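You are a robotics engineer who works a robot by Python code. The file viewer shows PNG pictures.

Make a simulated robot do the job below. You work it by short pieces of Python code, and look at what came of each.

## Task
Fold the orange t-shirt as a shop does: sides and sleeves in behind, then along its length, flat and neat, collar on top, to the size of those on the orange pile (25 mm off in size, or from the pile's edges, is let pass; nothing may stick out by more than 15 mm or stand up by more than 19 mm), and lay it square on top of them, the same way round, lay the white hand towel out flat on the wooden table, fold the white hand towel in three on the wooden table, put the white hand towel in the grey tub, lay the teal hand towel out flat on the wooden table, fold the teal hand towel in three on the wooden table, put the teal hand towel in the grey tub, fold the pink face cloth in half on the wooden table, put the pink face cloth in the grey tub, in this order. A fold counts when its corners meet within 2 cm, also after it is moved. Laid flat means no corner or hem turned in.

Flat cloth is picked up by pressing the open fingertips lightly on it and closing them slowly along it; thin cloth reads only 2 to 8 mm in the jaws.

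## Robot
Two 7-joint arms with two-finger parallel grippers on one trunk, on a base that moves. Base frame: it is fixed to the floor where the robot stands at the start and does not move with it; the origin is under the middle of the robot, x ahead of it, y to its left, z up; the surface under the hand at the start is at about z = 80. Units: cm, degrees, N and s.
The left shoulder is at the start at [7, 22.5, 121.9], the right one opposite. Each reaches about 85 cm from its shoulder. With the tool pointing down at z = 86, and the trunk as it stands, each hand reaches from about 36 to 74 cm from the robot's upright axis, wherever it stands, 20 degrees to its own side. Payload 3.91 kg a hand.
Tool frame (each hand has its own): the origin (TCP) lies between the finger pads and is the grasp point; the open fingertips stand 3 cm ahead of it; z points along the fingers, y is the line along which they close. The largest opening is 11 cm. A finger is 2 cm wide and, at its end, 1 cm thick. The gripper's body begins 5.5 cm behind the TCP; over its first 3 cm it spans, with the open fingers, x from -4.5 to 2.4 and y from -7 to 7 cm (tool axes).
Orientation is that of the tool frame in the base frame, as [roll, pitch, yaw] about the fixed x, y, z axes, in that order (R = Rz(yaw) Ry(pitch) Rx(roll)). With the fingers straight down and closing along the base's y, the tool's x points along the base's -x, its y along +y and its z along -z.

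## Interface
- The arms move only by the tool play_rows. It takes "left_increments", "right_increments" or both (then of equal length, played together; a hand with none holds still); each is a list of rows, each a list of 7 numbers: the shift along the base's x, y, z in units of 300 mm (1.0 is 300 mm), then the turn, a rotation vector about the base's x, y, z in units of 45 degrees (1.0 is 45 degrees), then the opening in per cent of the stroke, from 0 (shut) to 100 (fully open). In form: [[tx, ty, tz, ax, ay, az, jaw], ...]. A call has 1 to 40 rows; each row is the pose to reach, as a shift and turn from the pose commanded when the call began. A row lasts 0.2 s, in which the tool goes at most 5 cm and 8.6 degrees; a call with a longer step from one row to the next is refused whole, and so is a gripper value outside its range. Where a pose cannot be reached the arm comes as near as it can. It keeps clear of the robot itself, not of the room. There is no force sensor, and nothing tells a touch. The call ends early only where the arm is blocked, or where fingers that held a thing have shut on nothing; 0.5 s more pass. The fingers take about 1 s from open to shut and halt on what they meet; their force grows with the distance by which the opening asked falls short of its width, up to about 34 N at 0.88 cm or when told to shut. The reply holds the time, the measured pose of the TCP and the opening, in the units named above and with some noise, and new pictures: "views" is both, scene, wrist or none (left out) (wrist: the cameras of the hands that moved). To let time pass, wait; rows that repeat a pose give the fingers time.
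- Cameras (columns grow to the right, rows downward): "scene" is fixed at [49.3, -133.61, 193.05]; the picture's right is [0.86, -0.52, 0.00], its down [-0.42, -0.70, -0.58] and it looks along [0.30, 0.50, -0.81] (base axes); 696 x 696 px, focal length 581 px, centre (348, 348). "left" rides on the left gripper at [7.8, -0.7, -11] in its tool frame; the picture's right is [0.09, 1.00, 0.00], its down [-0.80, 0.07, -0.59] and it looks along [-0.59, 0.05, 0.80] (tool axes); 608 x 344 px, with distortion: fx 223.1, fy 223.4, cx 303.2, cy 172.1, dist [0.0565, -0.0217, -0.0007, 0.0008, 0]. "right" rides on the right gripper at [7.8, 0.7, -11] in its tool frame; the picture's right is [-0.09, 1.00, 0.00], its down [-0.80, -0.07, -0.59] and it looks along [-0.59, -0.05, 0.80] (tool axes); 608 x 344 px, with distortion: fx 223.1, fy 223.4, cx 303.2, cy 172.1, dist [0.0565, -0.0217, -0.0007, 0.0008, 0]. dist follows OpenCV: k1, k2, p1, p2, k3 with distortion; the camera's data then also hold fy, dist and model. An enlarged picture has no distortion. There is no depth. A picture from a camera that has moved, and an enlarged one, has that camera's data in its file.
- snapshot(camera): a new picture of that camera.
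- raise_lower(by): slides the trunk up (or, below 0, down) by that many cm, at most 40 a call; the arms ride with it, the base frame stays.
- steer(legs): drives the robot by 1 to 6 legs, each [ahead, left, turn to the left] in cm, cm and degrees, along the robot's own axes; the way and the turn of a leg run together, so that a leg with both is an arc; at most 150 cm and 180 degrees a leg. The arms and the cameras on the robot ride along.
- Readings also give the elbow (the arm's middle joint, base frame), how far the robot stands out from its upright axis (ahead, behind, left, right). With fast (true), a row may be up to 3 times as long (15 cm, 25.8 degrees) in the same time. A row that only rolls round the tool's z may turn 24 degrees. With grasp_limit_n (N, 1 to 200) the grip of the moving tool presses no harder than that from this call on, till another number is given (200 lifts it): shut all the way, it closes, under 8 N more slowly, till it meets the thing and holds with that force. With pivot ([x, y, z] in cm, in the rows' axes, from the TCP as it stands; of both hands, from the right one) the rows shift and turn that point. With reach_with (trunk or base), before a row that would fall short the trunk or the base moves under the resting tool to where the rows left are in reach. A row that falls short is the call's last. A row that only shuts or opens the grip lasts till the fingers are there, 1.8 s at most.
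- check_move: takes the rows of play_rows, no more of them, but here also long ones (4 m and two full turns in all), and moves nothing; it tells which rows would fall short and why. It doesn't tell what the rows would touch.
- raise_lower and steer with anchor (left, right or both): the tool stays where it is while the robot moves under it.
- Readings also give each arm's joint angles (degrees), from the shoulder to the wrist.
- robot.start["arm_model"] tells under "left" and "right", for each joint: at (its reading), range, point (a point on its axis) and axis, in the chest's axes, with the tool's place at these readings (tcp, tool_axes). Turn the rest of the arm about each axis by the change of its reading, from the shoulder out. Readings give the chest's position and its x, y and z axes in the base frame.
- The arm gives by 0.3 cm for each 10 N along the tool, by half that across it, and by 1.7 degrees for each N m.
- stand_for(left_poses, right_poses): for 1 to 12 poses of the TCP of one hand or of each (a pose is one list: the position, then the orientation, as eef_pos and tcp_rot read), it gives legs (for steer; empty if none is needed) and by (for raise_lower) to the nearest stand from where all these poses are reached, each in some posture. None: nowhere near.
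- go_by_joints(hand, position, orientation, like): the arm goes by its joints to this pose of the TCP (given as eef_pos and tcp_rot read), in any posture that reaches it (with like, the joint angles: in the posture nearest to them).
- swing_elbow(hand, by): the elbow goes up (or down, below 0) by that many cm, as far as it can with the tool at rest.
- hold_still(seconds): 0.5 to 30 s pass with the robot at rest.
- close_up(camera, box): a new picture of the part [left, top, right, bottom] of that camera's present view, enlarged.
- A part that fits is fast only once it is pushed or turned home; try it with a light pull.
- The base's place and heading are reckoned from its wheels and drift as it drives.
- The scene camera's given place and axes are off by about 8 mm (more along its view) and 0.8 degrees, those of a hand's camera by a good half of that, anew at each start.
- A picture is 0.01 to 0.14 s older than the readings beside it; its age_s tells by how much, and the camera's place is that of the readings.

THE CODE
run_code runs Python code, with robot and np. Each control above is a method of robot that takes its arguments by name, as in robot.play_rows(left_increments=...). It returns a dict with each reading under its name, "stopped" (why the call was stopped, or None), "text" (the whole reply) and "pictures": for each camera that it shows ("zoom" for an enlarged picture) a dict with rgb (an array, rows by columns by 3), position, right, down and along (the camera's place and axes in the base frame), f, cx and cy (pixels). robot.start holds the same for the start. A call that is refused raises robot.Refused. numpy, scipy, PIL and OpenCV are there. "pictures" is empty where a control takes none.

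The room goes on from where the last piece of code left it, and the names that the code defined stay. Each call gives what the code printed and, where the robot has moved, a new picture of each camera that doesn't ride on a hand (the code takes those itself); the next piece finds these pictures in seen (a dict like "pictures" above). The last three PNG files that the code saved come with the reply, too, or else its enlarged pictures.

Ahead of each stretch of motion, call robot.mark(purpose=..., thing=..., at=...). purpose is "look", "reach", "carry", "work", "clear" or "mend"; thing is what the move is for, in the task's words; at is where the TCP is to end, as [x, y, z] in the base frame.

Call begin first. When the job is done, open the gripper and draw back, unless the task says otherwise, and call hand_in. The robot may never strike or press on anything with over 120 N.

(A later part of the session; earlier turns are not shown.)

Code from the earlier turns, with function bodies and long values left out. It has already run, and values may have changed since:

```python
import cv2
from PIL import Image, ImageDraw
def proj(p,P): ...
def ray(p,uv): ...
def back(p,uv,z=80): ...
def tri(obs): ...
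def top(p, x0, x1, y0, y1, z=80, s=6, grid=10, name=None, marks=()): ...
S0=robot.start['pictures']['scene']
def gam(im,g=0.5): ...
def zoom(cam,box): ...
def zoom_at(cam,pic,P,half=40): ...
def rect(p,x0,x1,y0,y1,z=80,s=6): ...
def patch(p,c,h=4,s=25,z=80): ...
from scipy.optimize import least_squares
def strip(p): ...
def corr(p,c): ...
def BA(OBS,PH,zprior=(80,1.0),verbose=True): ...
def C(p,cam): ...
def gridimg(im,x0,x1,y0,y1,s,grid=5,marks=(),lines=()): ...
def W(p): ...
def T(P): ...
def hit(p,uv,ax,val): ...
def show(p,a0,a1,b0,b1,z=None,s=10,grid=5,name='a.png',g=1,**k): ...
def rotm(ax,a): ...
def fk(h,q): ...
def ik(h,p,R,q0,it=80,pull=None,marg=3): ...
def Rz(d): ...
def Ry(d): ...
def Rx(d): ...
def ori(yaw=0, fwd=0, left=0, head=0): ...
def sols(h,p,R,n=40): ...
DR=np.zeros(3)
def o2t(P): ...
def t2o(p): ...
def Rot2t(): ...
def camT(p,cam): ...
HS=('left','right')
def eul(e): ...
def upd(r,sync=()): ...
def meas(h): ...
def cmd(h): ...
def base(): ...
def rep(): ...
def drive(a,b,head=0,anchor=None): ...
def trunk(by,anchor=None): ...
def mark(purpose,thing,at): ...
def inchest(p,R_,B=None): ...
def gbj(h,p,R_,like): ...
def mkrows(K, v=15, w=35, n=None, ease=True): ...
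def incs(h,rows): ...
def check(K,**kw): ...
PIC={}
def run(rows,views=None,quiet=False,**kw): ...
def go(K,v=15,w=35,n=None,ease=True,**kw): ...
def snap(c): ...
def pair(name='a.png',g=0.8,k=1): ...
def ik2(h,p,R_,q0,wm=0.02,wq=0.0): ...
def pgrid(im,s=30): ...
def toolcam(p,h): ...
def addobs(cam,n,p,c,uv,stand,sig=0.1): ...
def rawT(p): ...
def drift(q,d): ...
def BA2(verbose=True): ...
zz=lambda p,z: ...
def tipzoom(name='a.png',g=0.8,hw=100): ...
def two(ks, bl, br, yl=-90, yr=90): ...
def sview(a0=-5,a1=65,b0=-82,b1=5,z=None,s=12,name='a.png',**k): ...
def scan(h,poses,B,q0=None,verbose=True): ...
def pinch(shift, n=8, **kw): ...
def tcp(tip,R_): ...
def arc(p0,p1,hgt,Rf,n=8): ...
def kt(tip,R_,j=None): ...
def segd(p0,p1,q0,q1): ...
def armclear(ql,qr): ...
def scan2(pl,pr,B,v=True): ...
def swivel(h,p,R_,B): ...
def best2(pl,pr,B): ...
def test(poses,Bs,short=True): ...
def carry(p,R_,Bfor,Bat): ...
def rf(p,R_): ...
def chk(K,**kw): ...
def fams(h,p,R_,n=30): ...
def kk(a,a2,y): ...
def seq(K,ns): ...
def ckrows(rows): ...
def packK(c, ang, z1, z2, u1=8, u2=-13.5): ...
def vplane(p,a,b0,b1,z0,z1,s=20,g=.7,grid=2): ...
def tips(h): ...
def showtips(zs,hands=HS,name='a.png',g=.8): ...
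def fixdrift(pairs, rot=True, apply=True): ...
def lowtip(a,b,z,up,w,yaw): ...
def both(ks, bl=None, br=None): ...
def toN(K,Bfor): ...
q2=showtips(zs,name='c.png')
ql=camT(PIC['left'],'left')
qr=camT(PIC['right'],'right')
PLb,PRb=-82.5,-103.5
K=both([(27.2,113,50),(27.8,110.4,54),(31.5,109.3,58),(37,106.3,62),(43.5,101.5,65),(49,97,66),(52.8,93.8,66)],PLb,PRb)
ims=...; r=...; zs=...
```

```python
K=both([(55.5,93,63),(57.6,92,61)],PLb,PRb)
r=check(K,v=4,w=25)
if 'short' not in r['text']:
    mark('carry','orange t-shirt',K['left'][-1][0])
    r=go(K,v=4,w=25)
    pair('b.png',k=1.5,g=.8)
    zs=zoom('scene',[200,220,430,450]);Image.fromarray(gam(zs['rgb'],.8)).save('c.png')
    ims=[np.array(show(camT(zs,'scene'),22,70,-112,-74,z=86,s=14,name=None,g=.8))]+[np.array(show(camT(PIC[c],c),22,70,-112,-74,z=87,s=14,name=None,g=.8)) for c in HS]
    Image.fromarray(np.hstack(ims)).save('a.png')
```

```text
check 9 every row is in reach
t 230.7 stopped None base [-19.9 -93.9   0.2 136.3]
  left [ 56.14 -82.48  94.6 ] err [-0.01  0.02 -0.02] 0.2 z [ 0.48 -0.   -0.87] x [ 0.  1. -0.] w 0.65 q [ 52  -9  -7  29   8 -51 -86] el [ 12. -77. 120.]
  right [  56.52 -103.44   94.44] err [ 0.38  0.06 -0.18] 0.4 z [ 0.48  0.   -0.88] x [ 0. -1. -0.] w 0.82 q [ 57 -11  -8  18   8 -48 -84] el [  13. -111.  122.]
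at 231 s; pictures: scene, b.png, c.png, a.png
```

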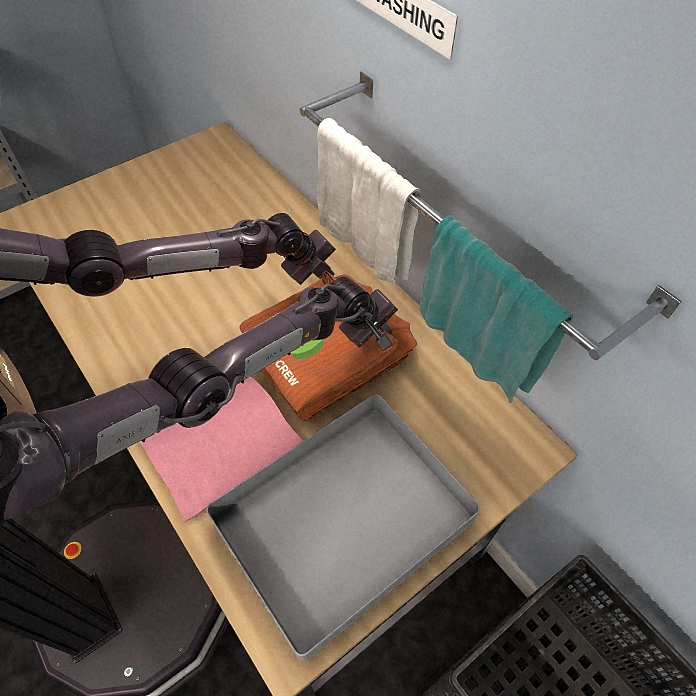

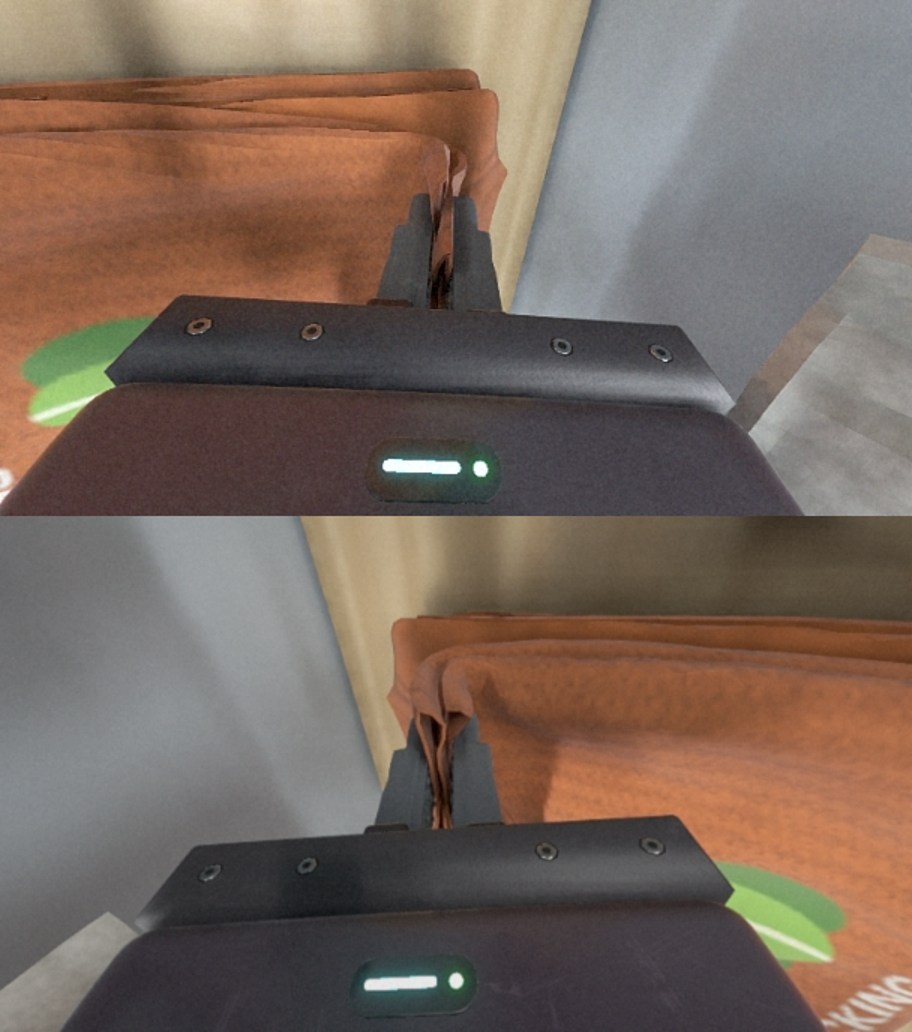

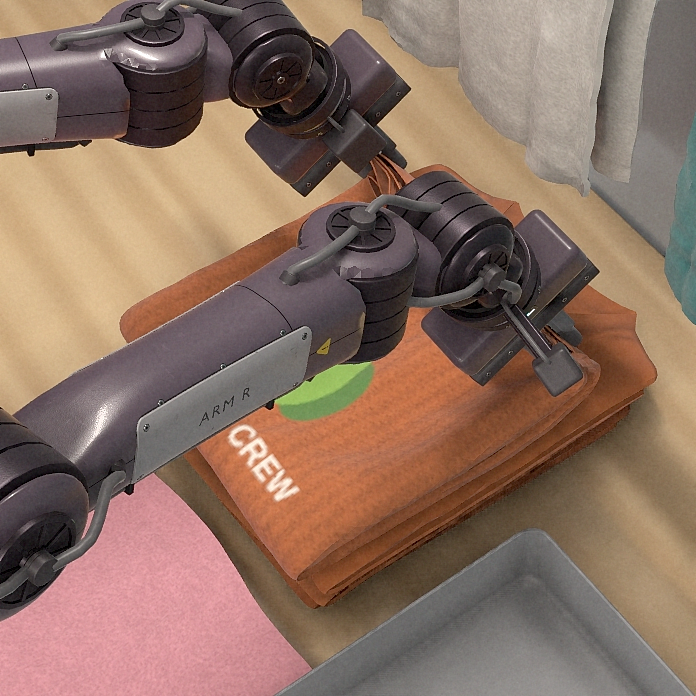

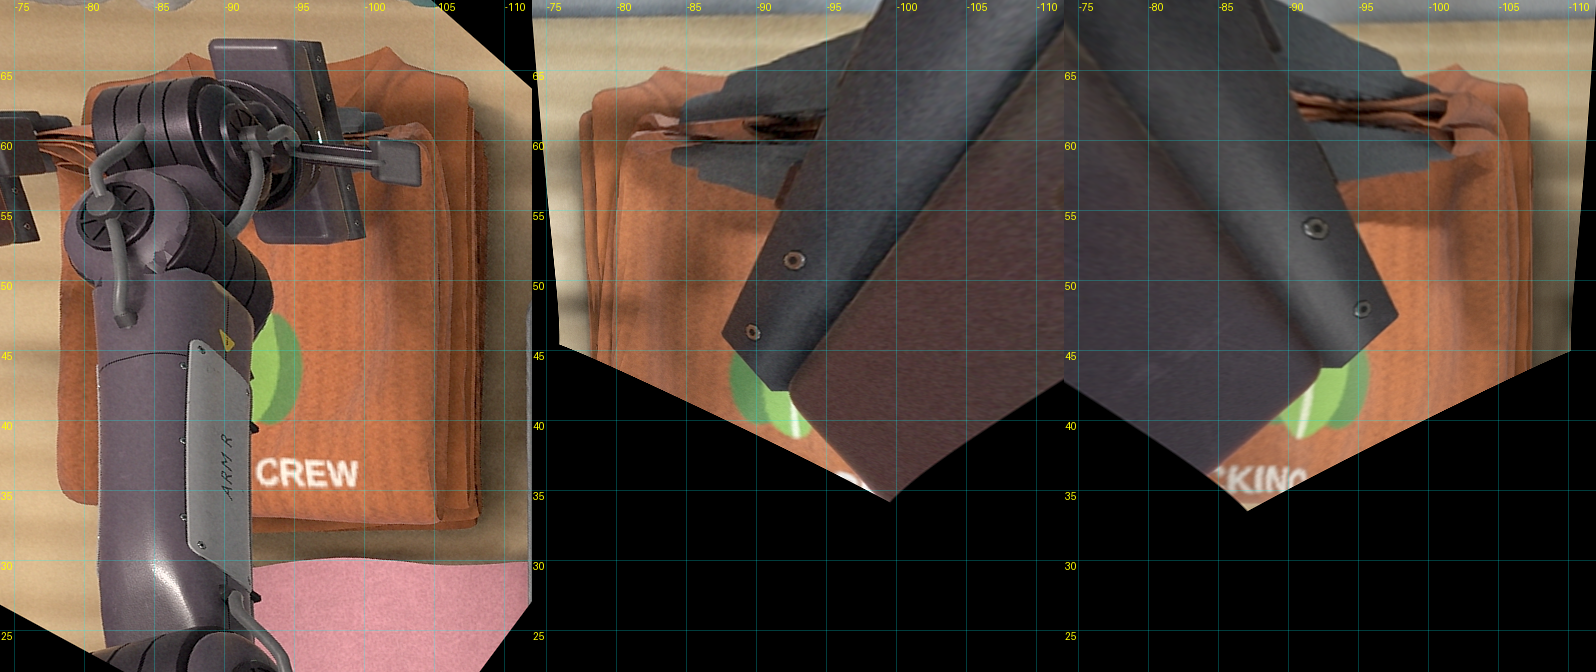

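```python
K=both([(57.7,92.2,60,18),(58.2,93.2,58,58)],PLb,PRb)
rows=seq(K,(3,5))
if ckrows(rows):
    mark('clear','orange t-shirt',K['left'][-1][0])
    r=run(rows)
    pair('b.png',k=1.5,g=.8)
    zs=zoom('scene',[200,220,430,450]);Image.fromarray(gam(zs['rgb'],.8)).save('c.png')
```

```text
8 every row is in reach
t 233.4 stopped None base [-19.9 -93.9   0.2 136.3]
  left [ 56.59 -82.47  95.62] err [-0.02  0.03 -0.12] 0.3 z [ 0.53 -0.   -0.85] x [0. 1. 0.] w 6.36 q [ 50  -9  -8  33   9 -51 -86] el [ 11. -77. 119.]
  right [  56.92 -103.46   95.55] err [ 0.31  0.04 -0.19] 0.3 z [ 0.53  0.   -0.85] x [ 0. -1. -0.] w 6.43 q [ 53 -11  -9  27  10 -48 -85] el [  12. -111.  120.]
at 233 s; pictures: scene, b.png, c.png
```

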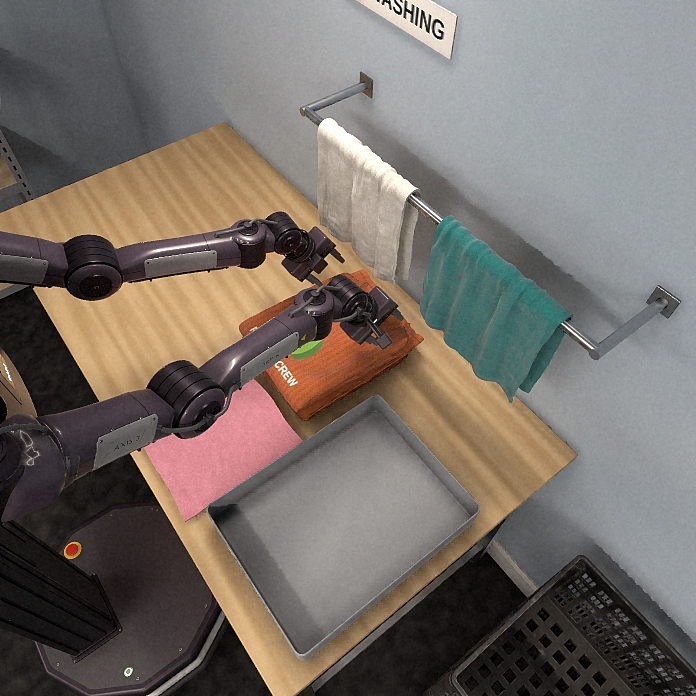

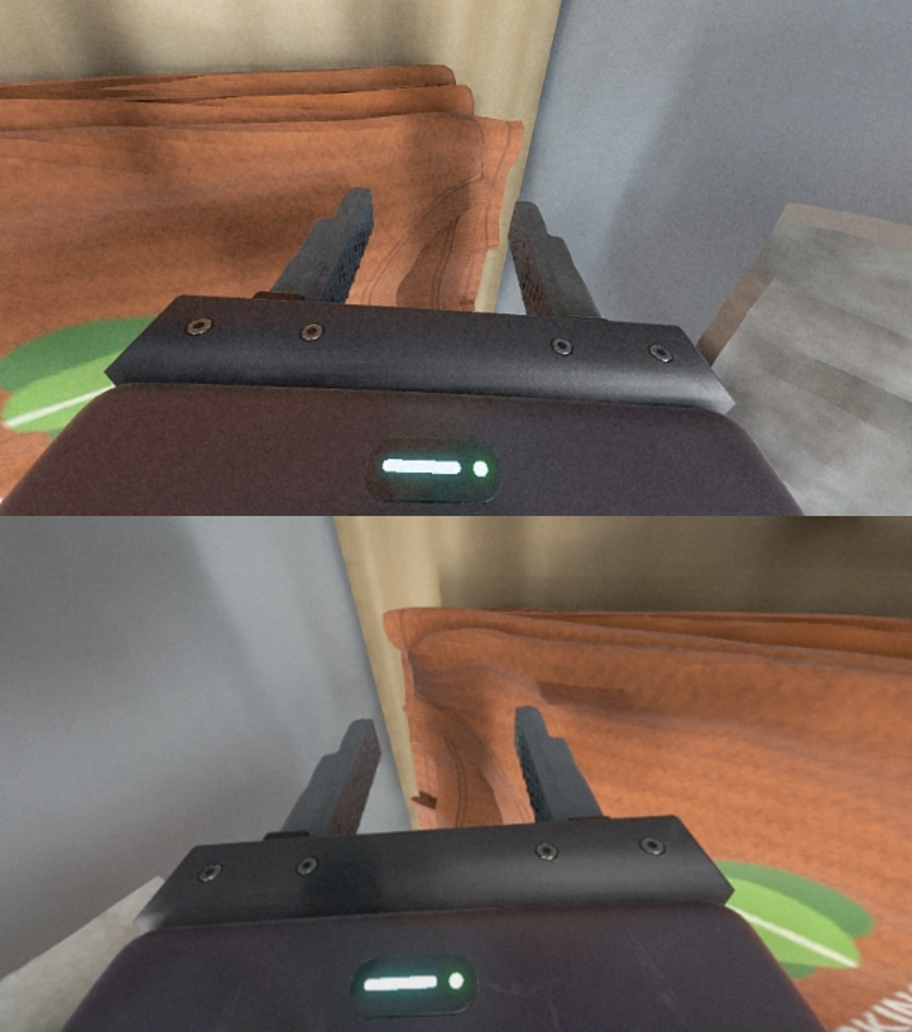

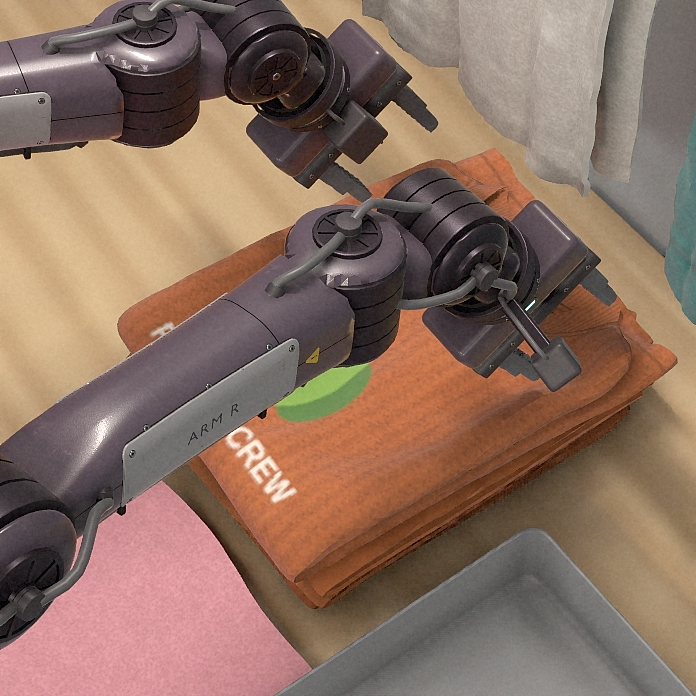

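```python
K={'left':[kt((53,PLb,98),ori(-90,32),58),kt((38,-79,101),ori(-90,28),58)],'right':[kt((53,PRb,98),ori(90,32),58),kt((33,-102,101),ori(90,28),58)]}
r=check(K,v=15)
mark('clear','orange t-shirt',K['left'][-1][0])
r=go(K,v=15)
pair('b.png',k=1.5,g=.8)
zs=zoom('scene',[230,250,430,450]);Image.fromarray(gam(zs['rgb'],.8)).save('c.png')
ims=[np.array(show(camT(zs,'scene'),26,74,-112,-74,z=86.5,s=14,name=None,g=.8))]+[np.array(show(camT(PIC[c],c),26,74,-112,-74,z=86.5,s=14,name=None,g=.8)) for c in HS]
Image.fromarray(np.hstack(ims)).save('a.png')
```

```text
check 12 every row is in reach
t 236.9 stopped None base [-19.9 -93.9   0.2 136.4]
  left [ 36.57 -78.97 103.6 ] err [-0.02  0.03 -0.05] 0.2 z [ 0.47 -0.   -0.88] x [ 0.  1. -0.] w 6.36 q [ 12   4 -18 104  20 -87 -92] el [ -5. -70. 107.]
  right [  31.59 -102.01  103.54] err [-0.   -0.01 -0.11] 0.2 z [ 0.47  0.   -0.88] x [ 0. -1.  0.] w 6.43 q [ 14  13 -40 110  32 -91 -81] el [  -4. -122.  108.]
at 237 s; pictures: scene, b.png, c.png, a.png
```

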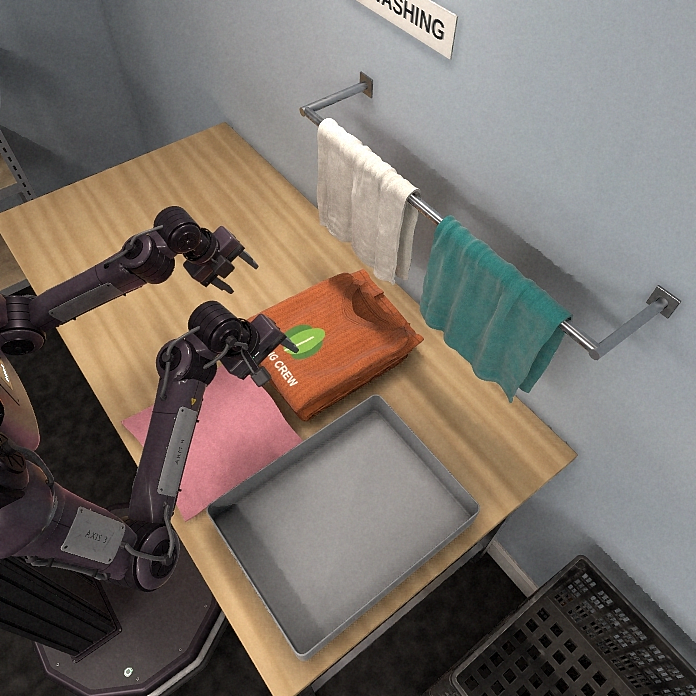

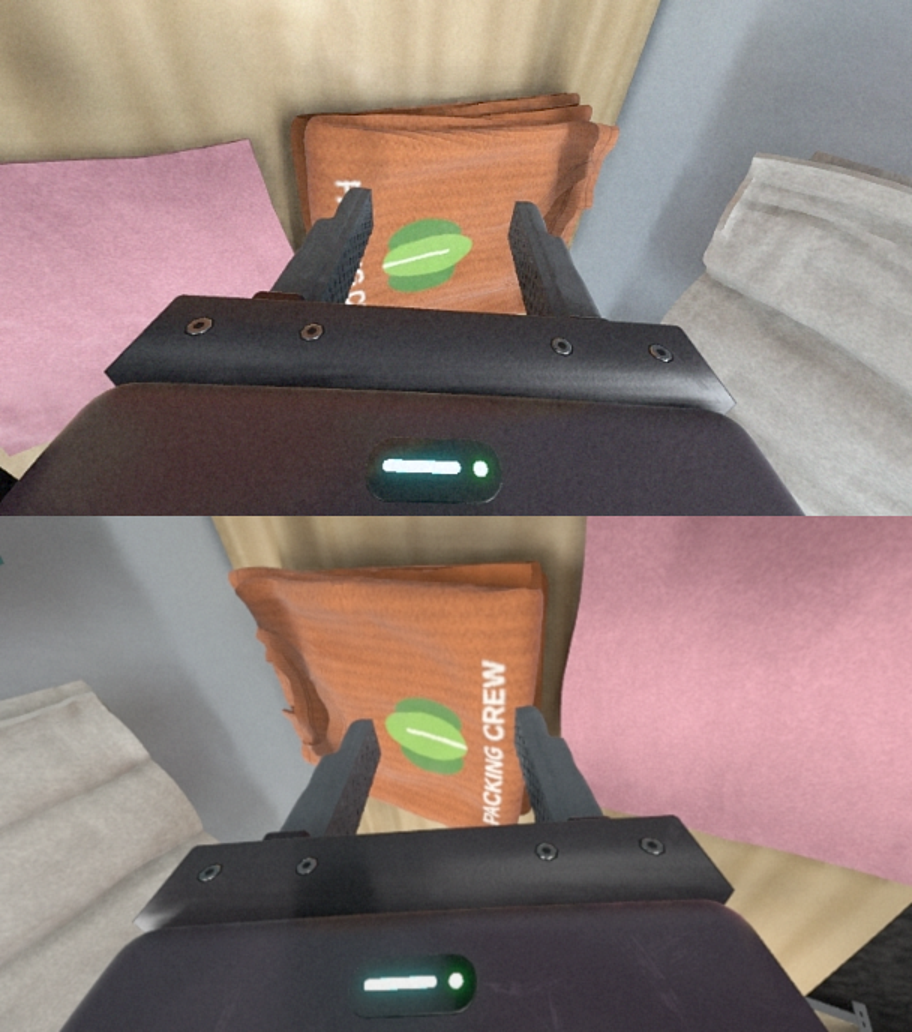

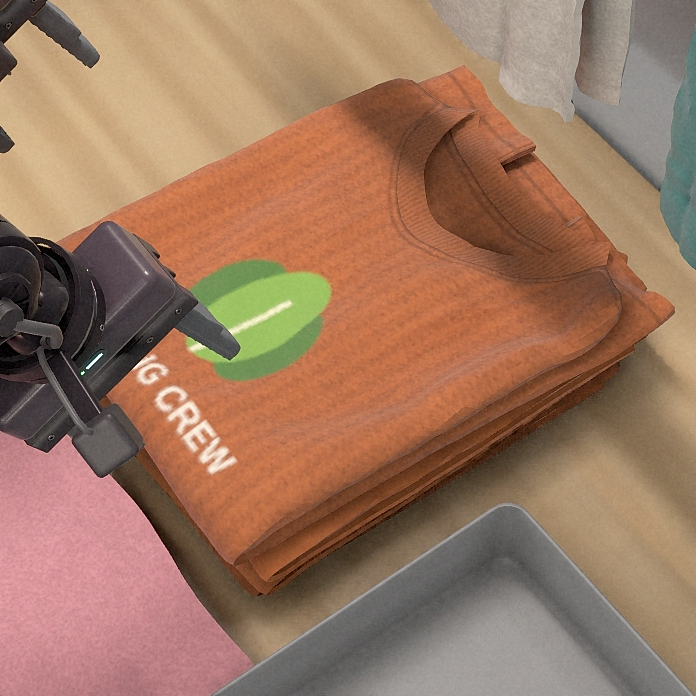

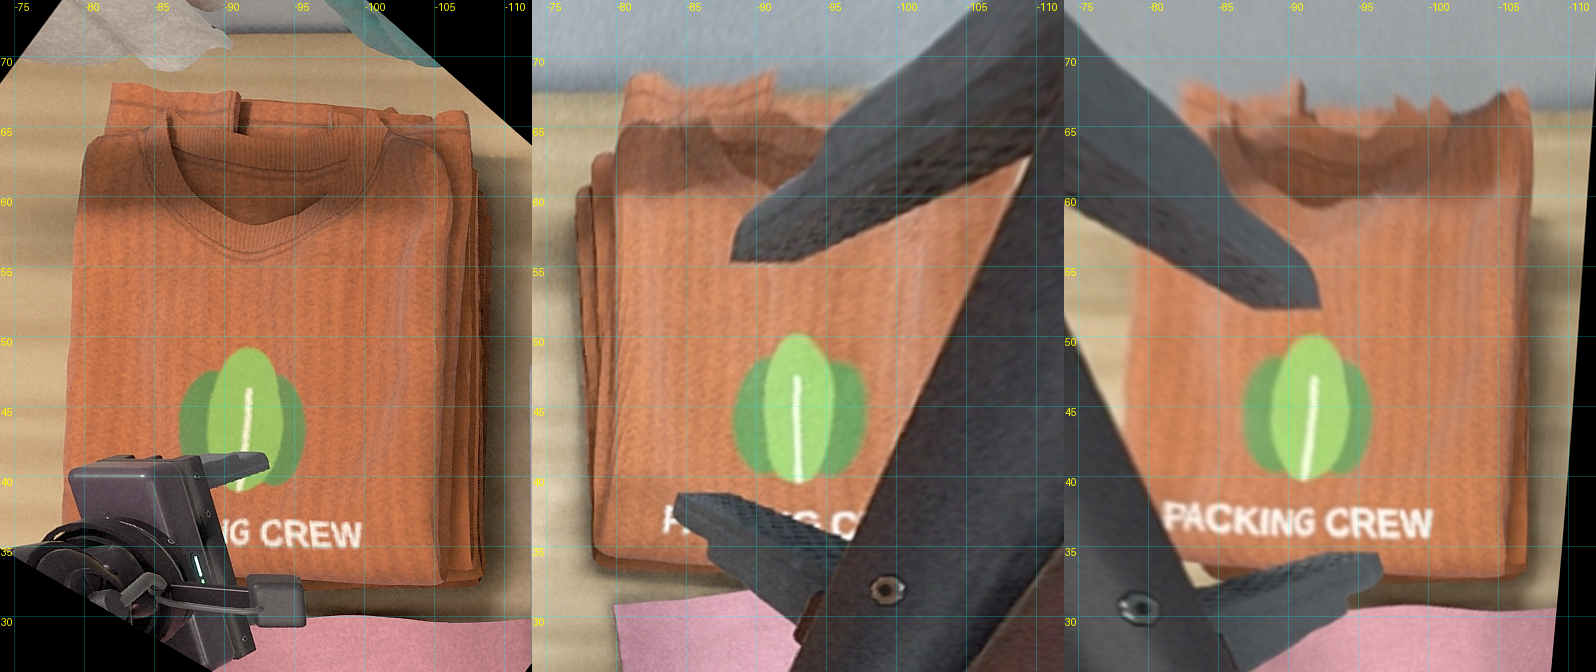

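```python
from scipy.ndimage import gaussian_filter, uniform_filter, median_filter
def tiles(cam,a0,a1,b0,b1,z,na=2,nb=2):
    full=snap(cam);q=camT(full,cam);H,Wd=full['rgb'].shape[:2];out=[]
    for i in range(na):
        for j in range(nb):
            A=np.linspace(a0,a1,na+1)[i:i+2]+[-1,1];Bq=np.linspace(b0,b1,nb+1)[j:j+2]+[-1,1]
            uv=proj(q,[[a,b,zz_] for a in A for b in Bq for zz_ in(z-1.5,z+1.5)]);lo=np.clip(uv.min(0),0,[Wd,H]);hi=np.clip(uv.max(0),0,[Wd,H])
            if (hi-lo).min()>8: out.append(camT(zoom(cam,[lo[0],lo[1],hi[0],hi[1]]),cam))
    return out
def mosaic(ts,a0,a1,b0,b1,z,s):
    xs=a1-(np.arange(int(round((a1-a0)*s)))+.5)/s; ys=b1-(np.arange(int(round((b1-b0)*s)))+.5)/s
    X,Y=np.meshgrid(xs,ys,indexing='ij');P=np.stack([X,Y,np.zeros_like(X)+z],-1);im=np.zeros(X.shape+(3,),np.uint8);best=np.zeros(X.shape)
    for t in ts:
        uv=proj(t,P).astype(np.float32);H,Wd=t['rgb'].shape[:2]
        m=np.minimum(np.minimum(uv[...,0],Wd-uv[...,0]),np.minimum(uv[...,1],H-uv[...,1]))
        k=m>best;im[k]=cv2.remap(t['rgb'],uv[...,0]-.5,uv[...,1]-.5,cv2.INTER_LINEAR)[k];best=np.maximum(best,m)
    return im,best>2
def sweep(views,a0,a1,b0,b1,zs_,mask,s=12,win=1.0):
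    sc=[]
    for z in zs_:
        F=[]
        for ts in views:
            im,ok=mosaic(ts,a0,a1,b0,b1,z,s);ok=ok&mask(im);g=np.log(im.astype(float).sum(2)+20);w=ok.astype(float)
            f=(gaussian_filter(g*w,1.2)/(gaussian_filter(w,1.2)+1e-6)-gaussian_filter(g*w,5)/(gaussian_filter(w,5)+1e-6))*w
            F.append((f/np.sqrt(gaussian_filter(f*f,6)+1e-6),w))
        num=0;den=0
        for i in range(len(F)):
            for j in range(i):
                num=num+gaussian_filter(F[i][0]*F[j][0],win*s);den=den+gaussian_filter(F[i][1]*F[j][1],win*s)
        sc.append(num/(den+0.3))
    sc=np.array(sc);return np.array(zs_)[sc.argmax(0)],sc.max(0)
orange=lambda im:(im[...,0].astype(int)>1.35*im[...,1])&(im[...,0].astype(int)>1.5*im[...,2])|((im[...,1].astype(int)>1.15*im[...,0])&(im[...,1].astype(int)>1.3*im[...,2]))
def hmap(name='a.png',cams=('left','right','scene'),box=(31,70,-109,-77),zr=(84.4,90.5),zm=87,thr=0.15,mask=None,z0=84.9):
    V=[tiles(c,*box,zm) for c in cams]
    Hh,cf=sweep(V,*box,np.arange(zr[0],zr[1],0.15),mask or orange)
    col=cv2.applyColorMap(np.clip((Hh-zr[0])/(zr[1]-zr[0])*255,0,255).astype(np.uint8),cv2.COLORMAP_JET)[...,::-1].copy();col[cf<thr]=0
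    I=gridimg(cv2.resize(col,None,fx=1.5,fy=1.5,interpolation=cv2.INTER_NEAREST),*box,18,5);D=ImageDraw.Draw(I)
    for i in range(15,Hh.shape[0],27):
        for j in range(15,Hh.shape[1],27):
            if cf[i,j]>thr: D.text((j*1.5-8,i*1.5-5),'%.1f'%(Hh[i,j]-z0),fill=(0,0,0))
    Hs=gaussian_filter(np.where(cf>thr,Hh,zm),6)
    J=gridimg(cv2.resize(gam(mosaic(V[-1],*box,Hs,12)[0],.8),None,fx=1.5,fy=1.5),*box,18,5)
    Image.fromarray(np.hstack([np.array(I),np.array(J)])).save(name);return V,Hh,cf
V,Hh,cf=hmap()
print(np.percentile(cf,[10,50,90]))
```

```text
[0.10364146 0.23923334 0.40866627]
at 237 s; pictures: a.png
```

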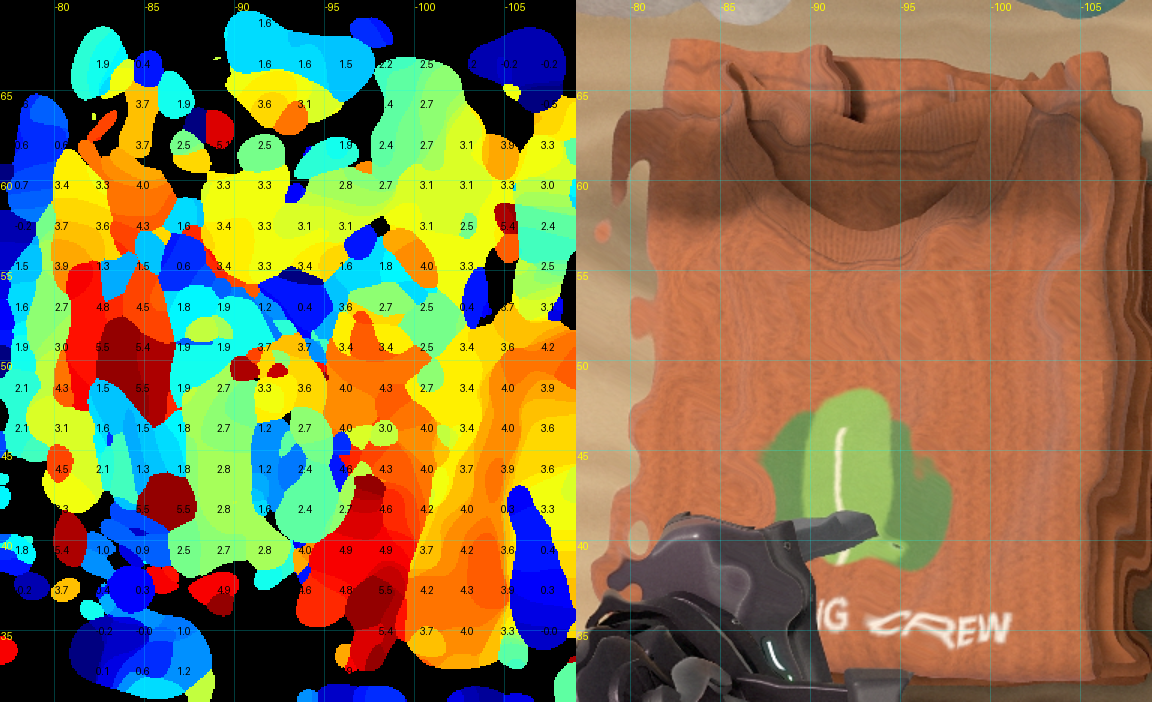

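```python
feat={'stemtop':(46.2,-92.2,87.5),'leaftip':(49.2,-92.3,87.5),'W':(36.3,-100.5,88.3),'pinkFL':(30.2,-81.43,80.45),'hemL':(68.2,-81.5,86),'flapL':(67.5,-91,86.3),'hemR':(66.3,-107,85.6)}
def patches(feat,cams=('scene','left','right'),name='a.png',h=3):
    out={};rows=[]
    for c in cams:
        full=camT(snap(c),c);row=[]
        for n,P in feat.items():
            z=zoom_at(c,full,P,58 if c=='scene' else 51);out[c,n]=z;row.append(pgrid(gam(patch(camT(z,c),P,h,90/h,P[2]),.8),int(90/h)))
        rows.append(np.hstack(row))
    Image.fromarray(np.vstack(rows)).save(name);return out
PZ=patches(feat)
```

```text
at 237 s; pictures: a.png
```

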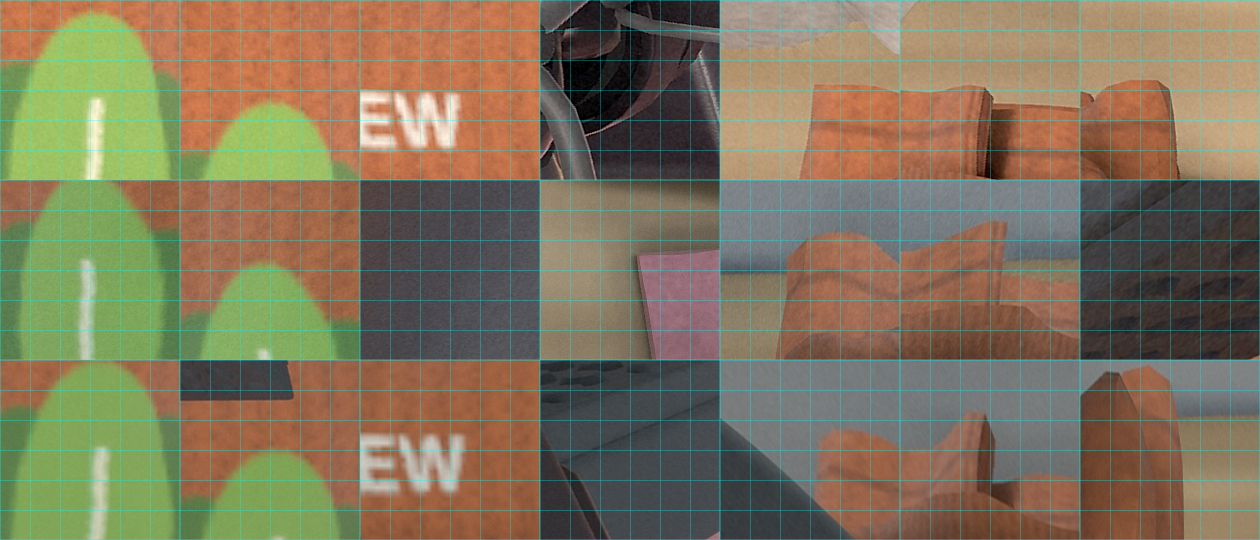

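```python
def register(feat,PZ,picks,known={},apply=True,h=3):
    obs=[]
    for (c,n),uv in picks.items():
        P=np.array(feat[n],float)+[(90-uv[1])/(90/h),(90-uv[0])/(90/h),0];q=camT(PZ[c,n],c);obs.append((c,n,strip(q),proj(q,P)))
    names=sorted({o[1] for o in obs})
    def f(x):
        r=[]
        for c,n,q,uv in obs:
            X=x[3+3*names.index(n):][:3]
            if c!='scene': q=drift(q,x[:3])
            r+=list((proj(q,X)-uv)/q['f']*np.linalg.norm(X-q['position'])/0.1)
        for n,P in known.items(): r+=list((x[3+3*names.index(n):][:3]-P)/0.12)
        return np.r_[r,x[:2]/2,x[2]/0.4]
    s=least_squares(f,np.r_[0,0,0,np.ravel([feat[n] for n in names])],loss='soft_l1',f_scale=2);x=s.x
    print('drift step',x[:3].round(2),'rms',np.sqrt(np.mean(s.fun**2)).round(2))
    for i,n in enumerate(names): print('  ',n,x[3+3*i:6+3*i].round(2))
    if apply: DR[:2]=Rz(x[2])[:2,:2]@DR[:2]+x[:2];DR[2]+=x[2];print('DR',DR.round(2))
register(feat,PZ,{('scene','stemtop'):(97,98),('left','stemtop'):(87,80),('right','stemtop'):(102,88),('scene','leaftip'):(92,101),('left','leaftip'):(84,82),('right','leaftip'):(96,90),
 ('scene','W'):(100,93),('right','W'):(105,75),('left','pinkFL'):(101,76),('scene','flapL'):(85,86),('left','flapL'):(105,41),('right','flapL'):(84,53)},known={'pinkFL':np.array([30.2,-81.43,80.4])})
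V,Hh,cf=hmap()
print(np.percentile(cf,[10,50,90]))
```

```text
drift step [-0.38  0.32 -0.44] rms 0.66
   W [  36.32 -100.6    87.86]
   flapL [ 67.48 -91.07  86.76]
   leaftip [ 48.95 -92.16  87.2 ]
   pinkFL [ 30.14 -81.49  80.42]
   stemtop [ 46.05 -92.19  87.13]
DR [-0.49 -2.38 -0.95]
[0.12717646 0.29286126 0.49374583]
at 237 s; pictures: a.png
```

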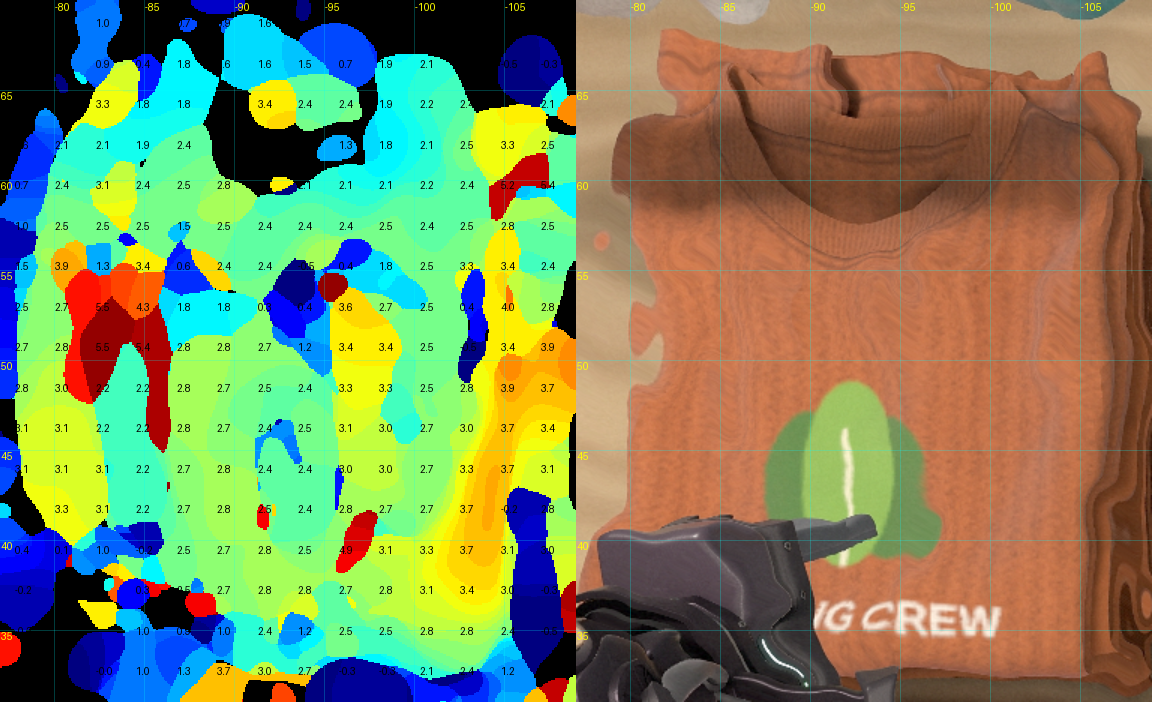

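```python
rep()
```

```text
t 236.9 stopped None base [-20.6 -93.2  -0.3 136.4]
  left [ 36.05 -78.74 103.6 ] err [-0.02  0.03 -0.05] 0.2 z [ 0.47 -0.01 -0.88] x [ 0.01  1.   -0.  ] w 6.36 q [ 12   4 -18 104  20 -87 -92] el [ -5. -70. 107.]
  right [  30.89 -101.73  103.54] err [-0.   -0.01 -0.11] 0.2 z [ 0.47 -0.   -0.88] x [-0.01 -1.    0.  ] w 6.43 q [ 14  13 -40 110  32 -91 -81] el [  -5. -122.  108.]
at 237 s; pictures: none, as the robot has not moved
```

```python
sview(25,75,-114,-72,z=87,s=18,name='a.png',g=0.8)
pair('b.png',k=1.6)
V,Hh,cf=hmap('c.png')
```

```text
at 237 s; pictures: a.png, b.png, c.png
```

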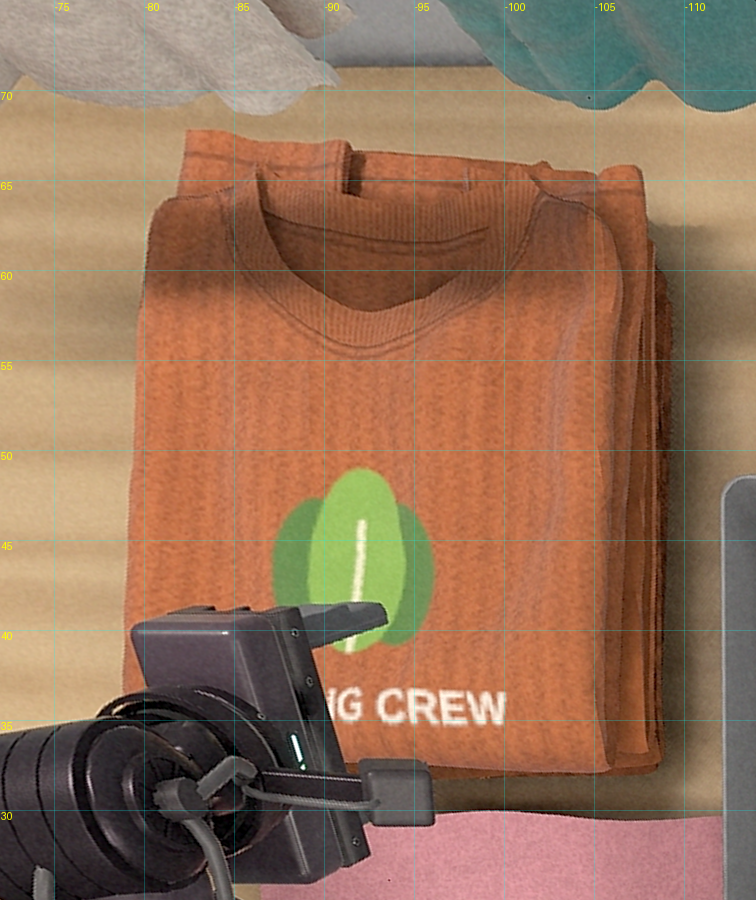

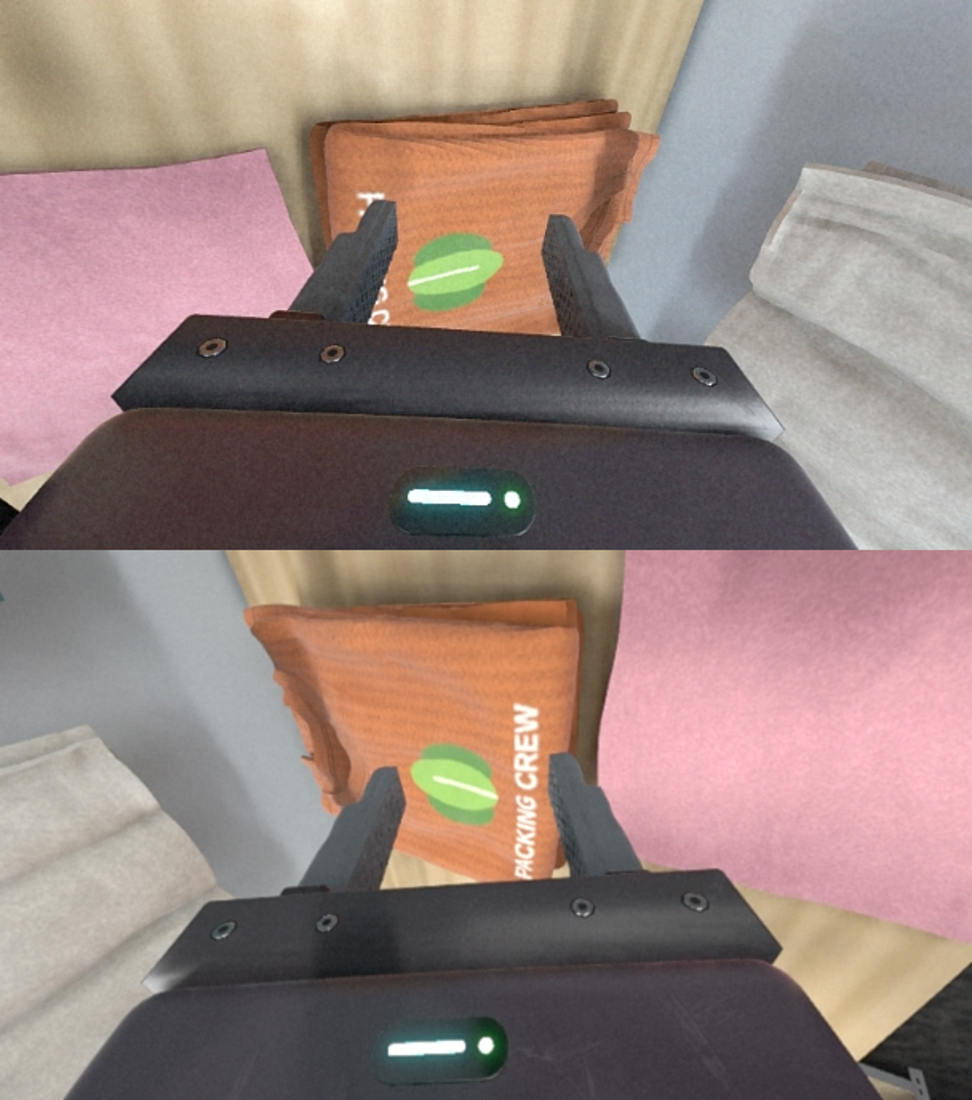

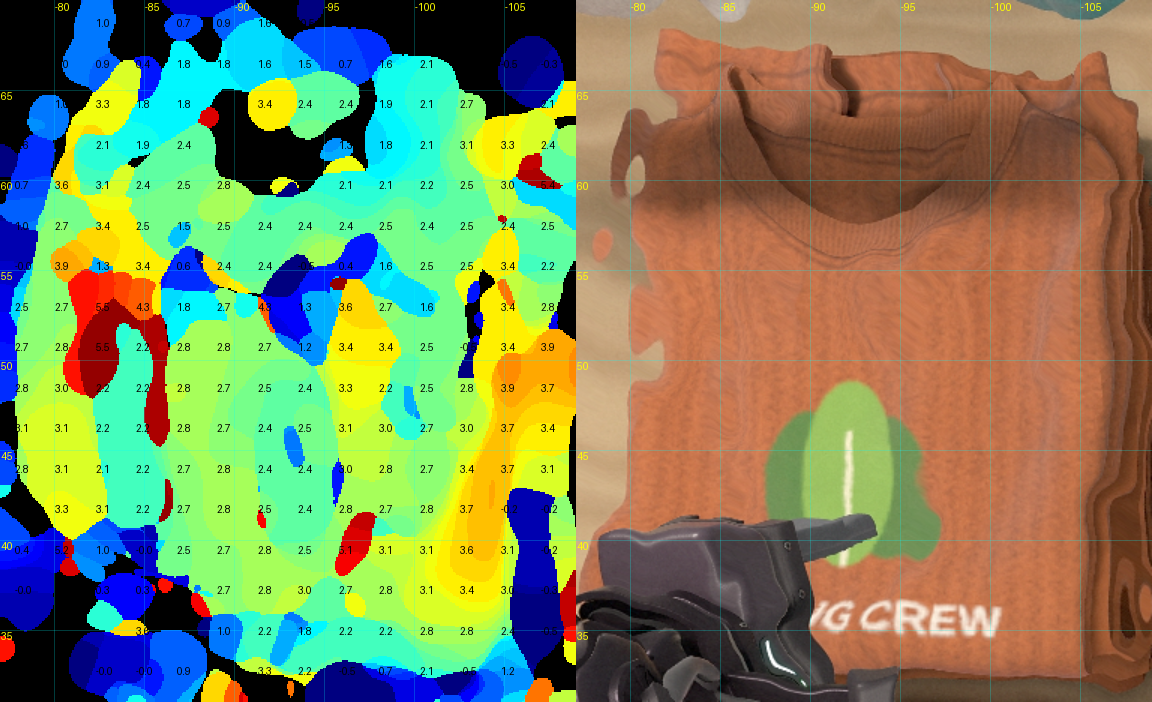

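```python
q=camT(S0,'scene')
uv=proj(q,[[30,-110,80],[68,-110,80],[68,-98,90],[30,-98,90]]);print(uv)
c=proj(q,[[42,-105,86]])[0]
z1=zoom('scene',[c[0]-40,c[1]-40,c[0]+40,c[1]+40])
c=proj(q,[[58,-104,86]])[0]
z2=zoom('scene',[c[0]-40,c[1]-40,c[0]+40,c[1]+40])
Image.fromarray(np.hstack([gam(z1['rgb'],.7),gam(z2['rgb'],.7)])).save('a.png')
z3=zoom('left',[300,40,440,170]);z4=zoom('right',[140,15,380,150])
Image.fromarray(gam(z3['rgb'],.7)).resize((z3['rgb'].shape[1]*3//2,z3['rgb'].shape[0]*3//2),Image.BICUBIC).save('b.png')
Image.fromarray(gam(z4['rgb'],.9)).resize((z4['rgb'].shape[1]*3//2,z4['rgb'].shape[0]*3//2),Image.BICUBIC).save('c.png')
```

```text
[[300.87214805 447.53196361]
 [435.19869757 358.81231483]
 [405.88410806 299.7853193 ]
 [265.36347591 384.08062857]]
at 237 s; pictures: a.png, b.png, c.png
```

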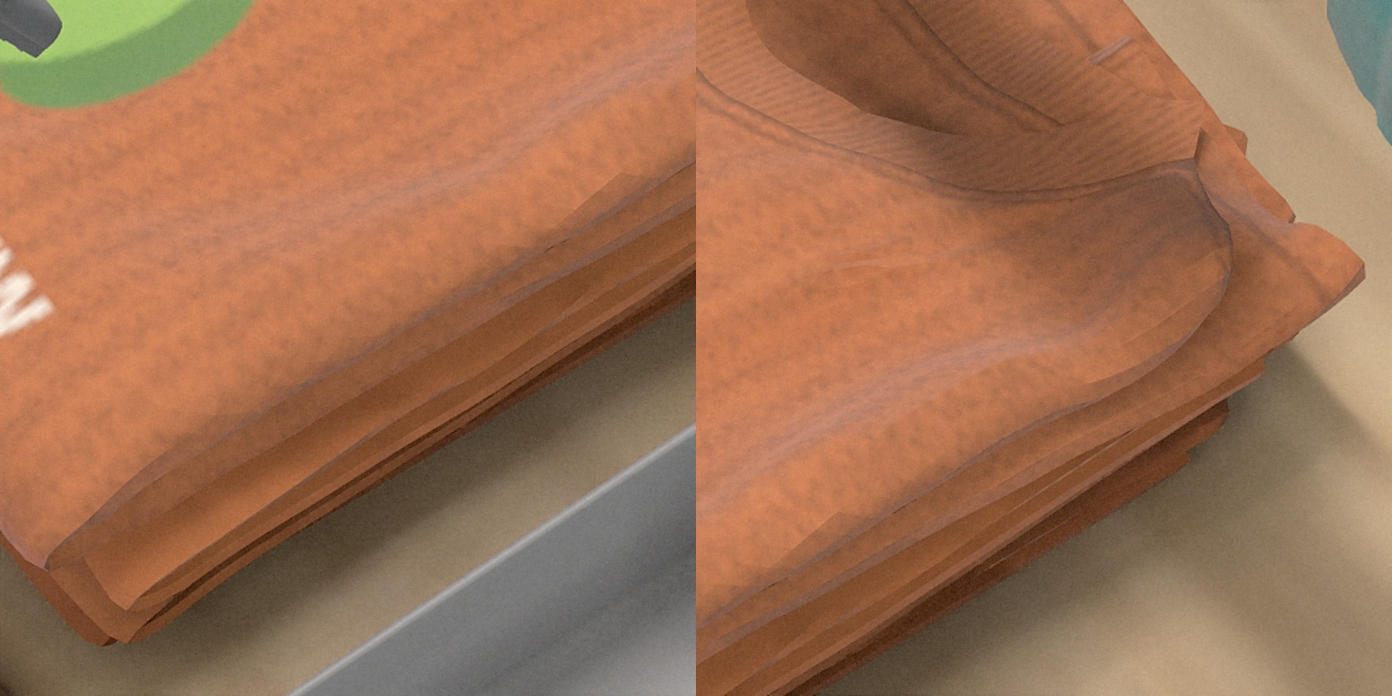

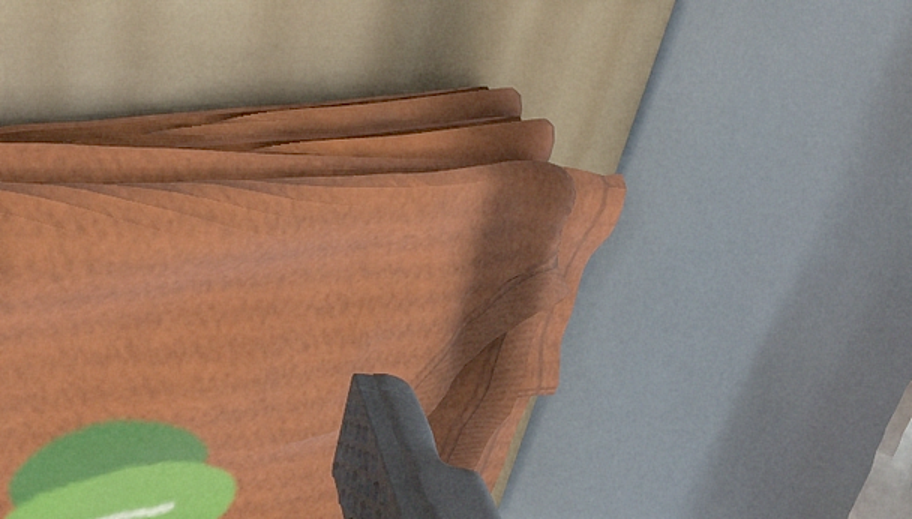

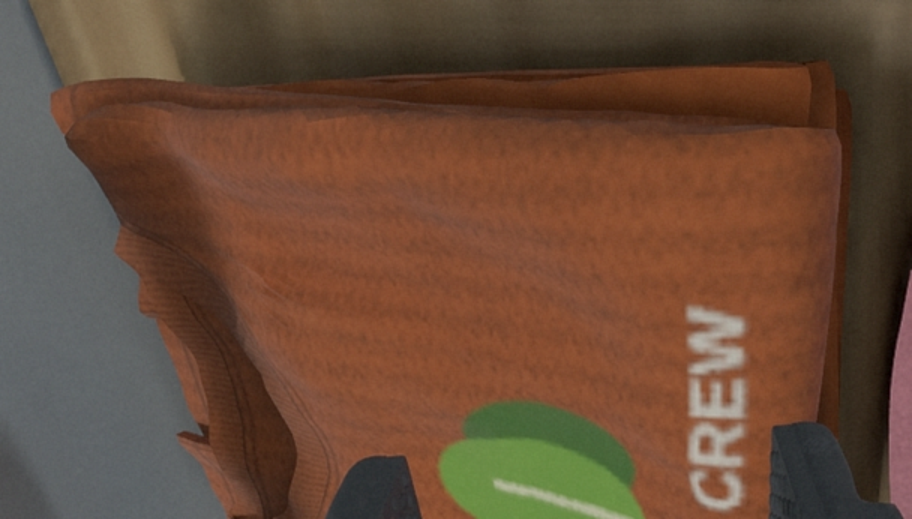

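```python
def low(h,a,b,z,pitch,jaw=0):
    # lowest edge of the rear finger at (a,b,z); closing along a, pitched forward
    R_=ori(-90 if h=='left' else 90,pitch);n=np.array([np.cos(np.radians(pitch)),0,np.sin(np.radians(pitch))])
    return kt(np.array([a,b,z])+n*(jaw*0.055+1.0),R_,jaw)
for B in ([-12,-93.2,0,136.4],[-12,-93.2,0,130],[-15,-93.2,0,130]):
    print(B)
    scan2([low('left',a,-83.5,86.4,p)[:2] for a,p in((59,30),(62,30),(50,15),(37,15))],[low('right',a,-103,86.4,p)[:2] for a,p in((59,30),(62,30),(50,15),(37,15))],B)
```

```text
[-12, -93.2, 0, 136.4]
  L [ 44   2 -35  38 -14 -48 -45] 0.0 25 R [ 44   2 -35  39 -15 -48 -45] 0.0 25 clear 8.5 elz 116 116
  L [ 55  -9 -22  13  -2 -39 -65] 0.0 11 R [ 55  -8 -22  14  -3 -40 -65] 0.0 12 clear 8.5 elz 121 121
  L [ 38   6 -30  53 -41 -66 -26] 0.0 29 R [ 41   8 -35  51 -47 -61 -17] 0.0 31 clear 8.5 elz 114 115
  L [ 12  10 -23  88 -44 -79 -22] 0.0 33 R [ 15  12 -25  87 -53 -76 -12] 0.0 31 clear 8.5 elz 108 108
[-12, -93.2, 0, 130]
  L [ 42   4 -30  53 -20 -60 -44] 0.0 27 R [ 42   4 -30  53 -20 -60 -44] 0.0 27 clear 8.5 elz 109 109
  L [ 50   1 -31  38 -18 -54 -46] 0.0 24 R [ 50   1 -30  39 -18 -54 -47] 0.0 24 clear 8.5 elz 112 112
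  L [ 31  -1 -15  67 -27 -83 -48] 0.0 22 R [ 31  -1 -15  67 -27 -83 -49] 0.0 22 clear 8.5 elz 105 105
  L [  7   2 -18 100 -22 -92 -51] 0.0 23 R [  6   2 -17 100 -22 -91 -51] 0.0 24 clear 8.5 elz 100 100
[-15, -93.2, 0, 130]
  L [ 50   1 -31  38 -18 -54 -46] 0.0 24 R [ 50   1 -30  39 -18 -54 -46] 0.0 24 clear 8.5 elz 112 112
  L [ 62  -9 -17  12  -2 -45 -69] 0.0 10 R [ 61  -9 -17  14  -3 -46 -69] 0.0 12 clear 8.5 elz 118 117
  L [ 43   2 -21  52 -44 -74 -30] 0.0 25 R [ 46   4 -24  50 -51 -70 -21] 0.0 27 clear 8.5 elz 109 110
  L [ 13   0 -13  92 -39 -90 -38] 0.0 23 R [ 14   0 -11  91 -47 -90 -31] 0.0 23 clear 8.5 elz 101 101
at 237 s; pictures: none, as the robot has not moved
```

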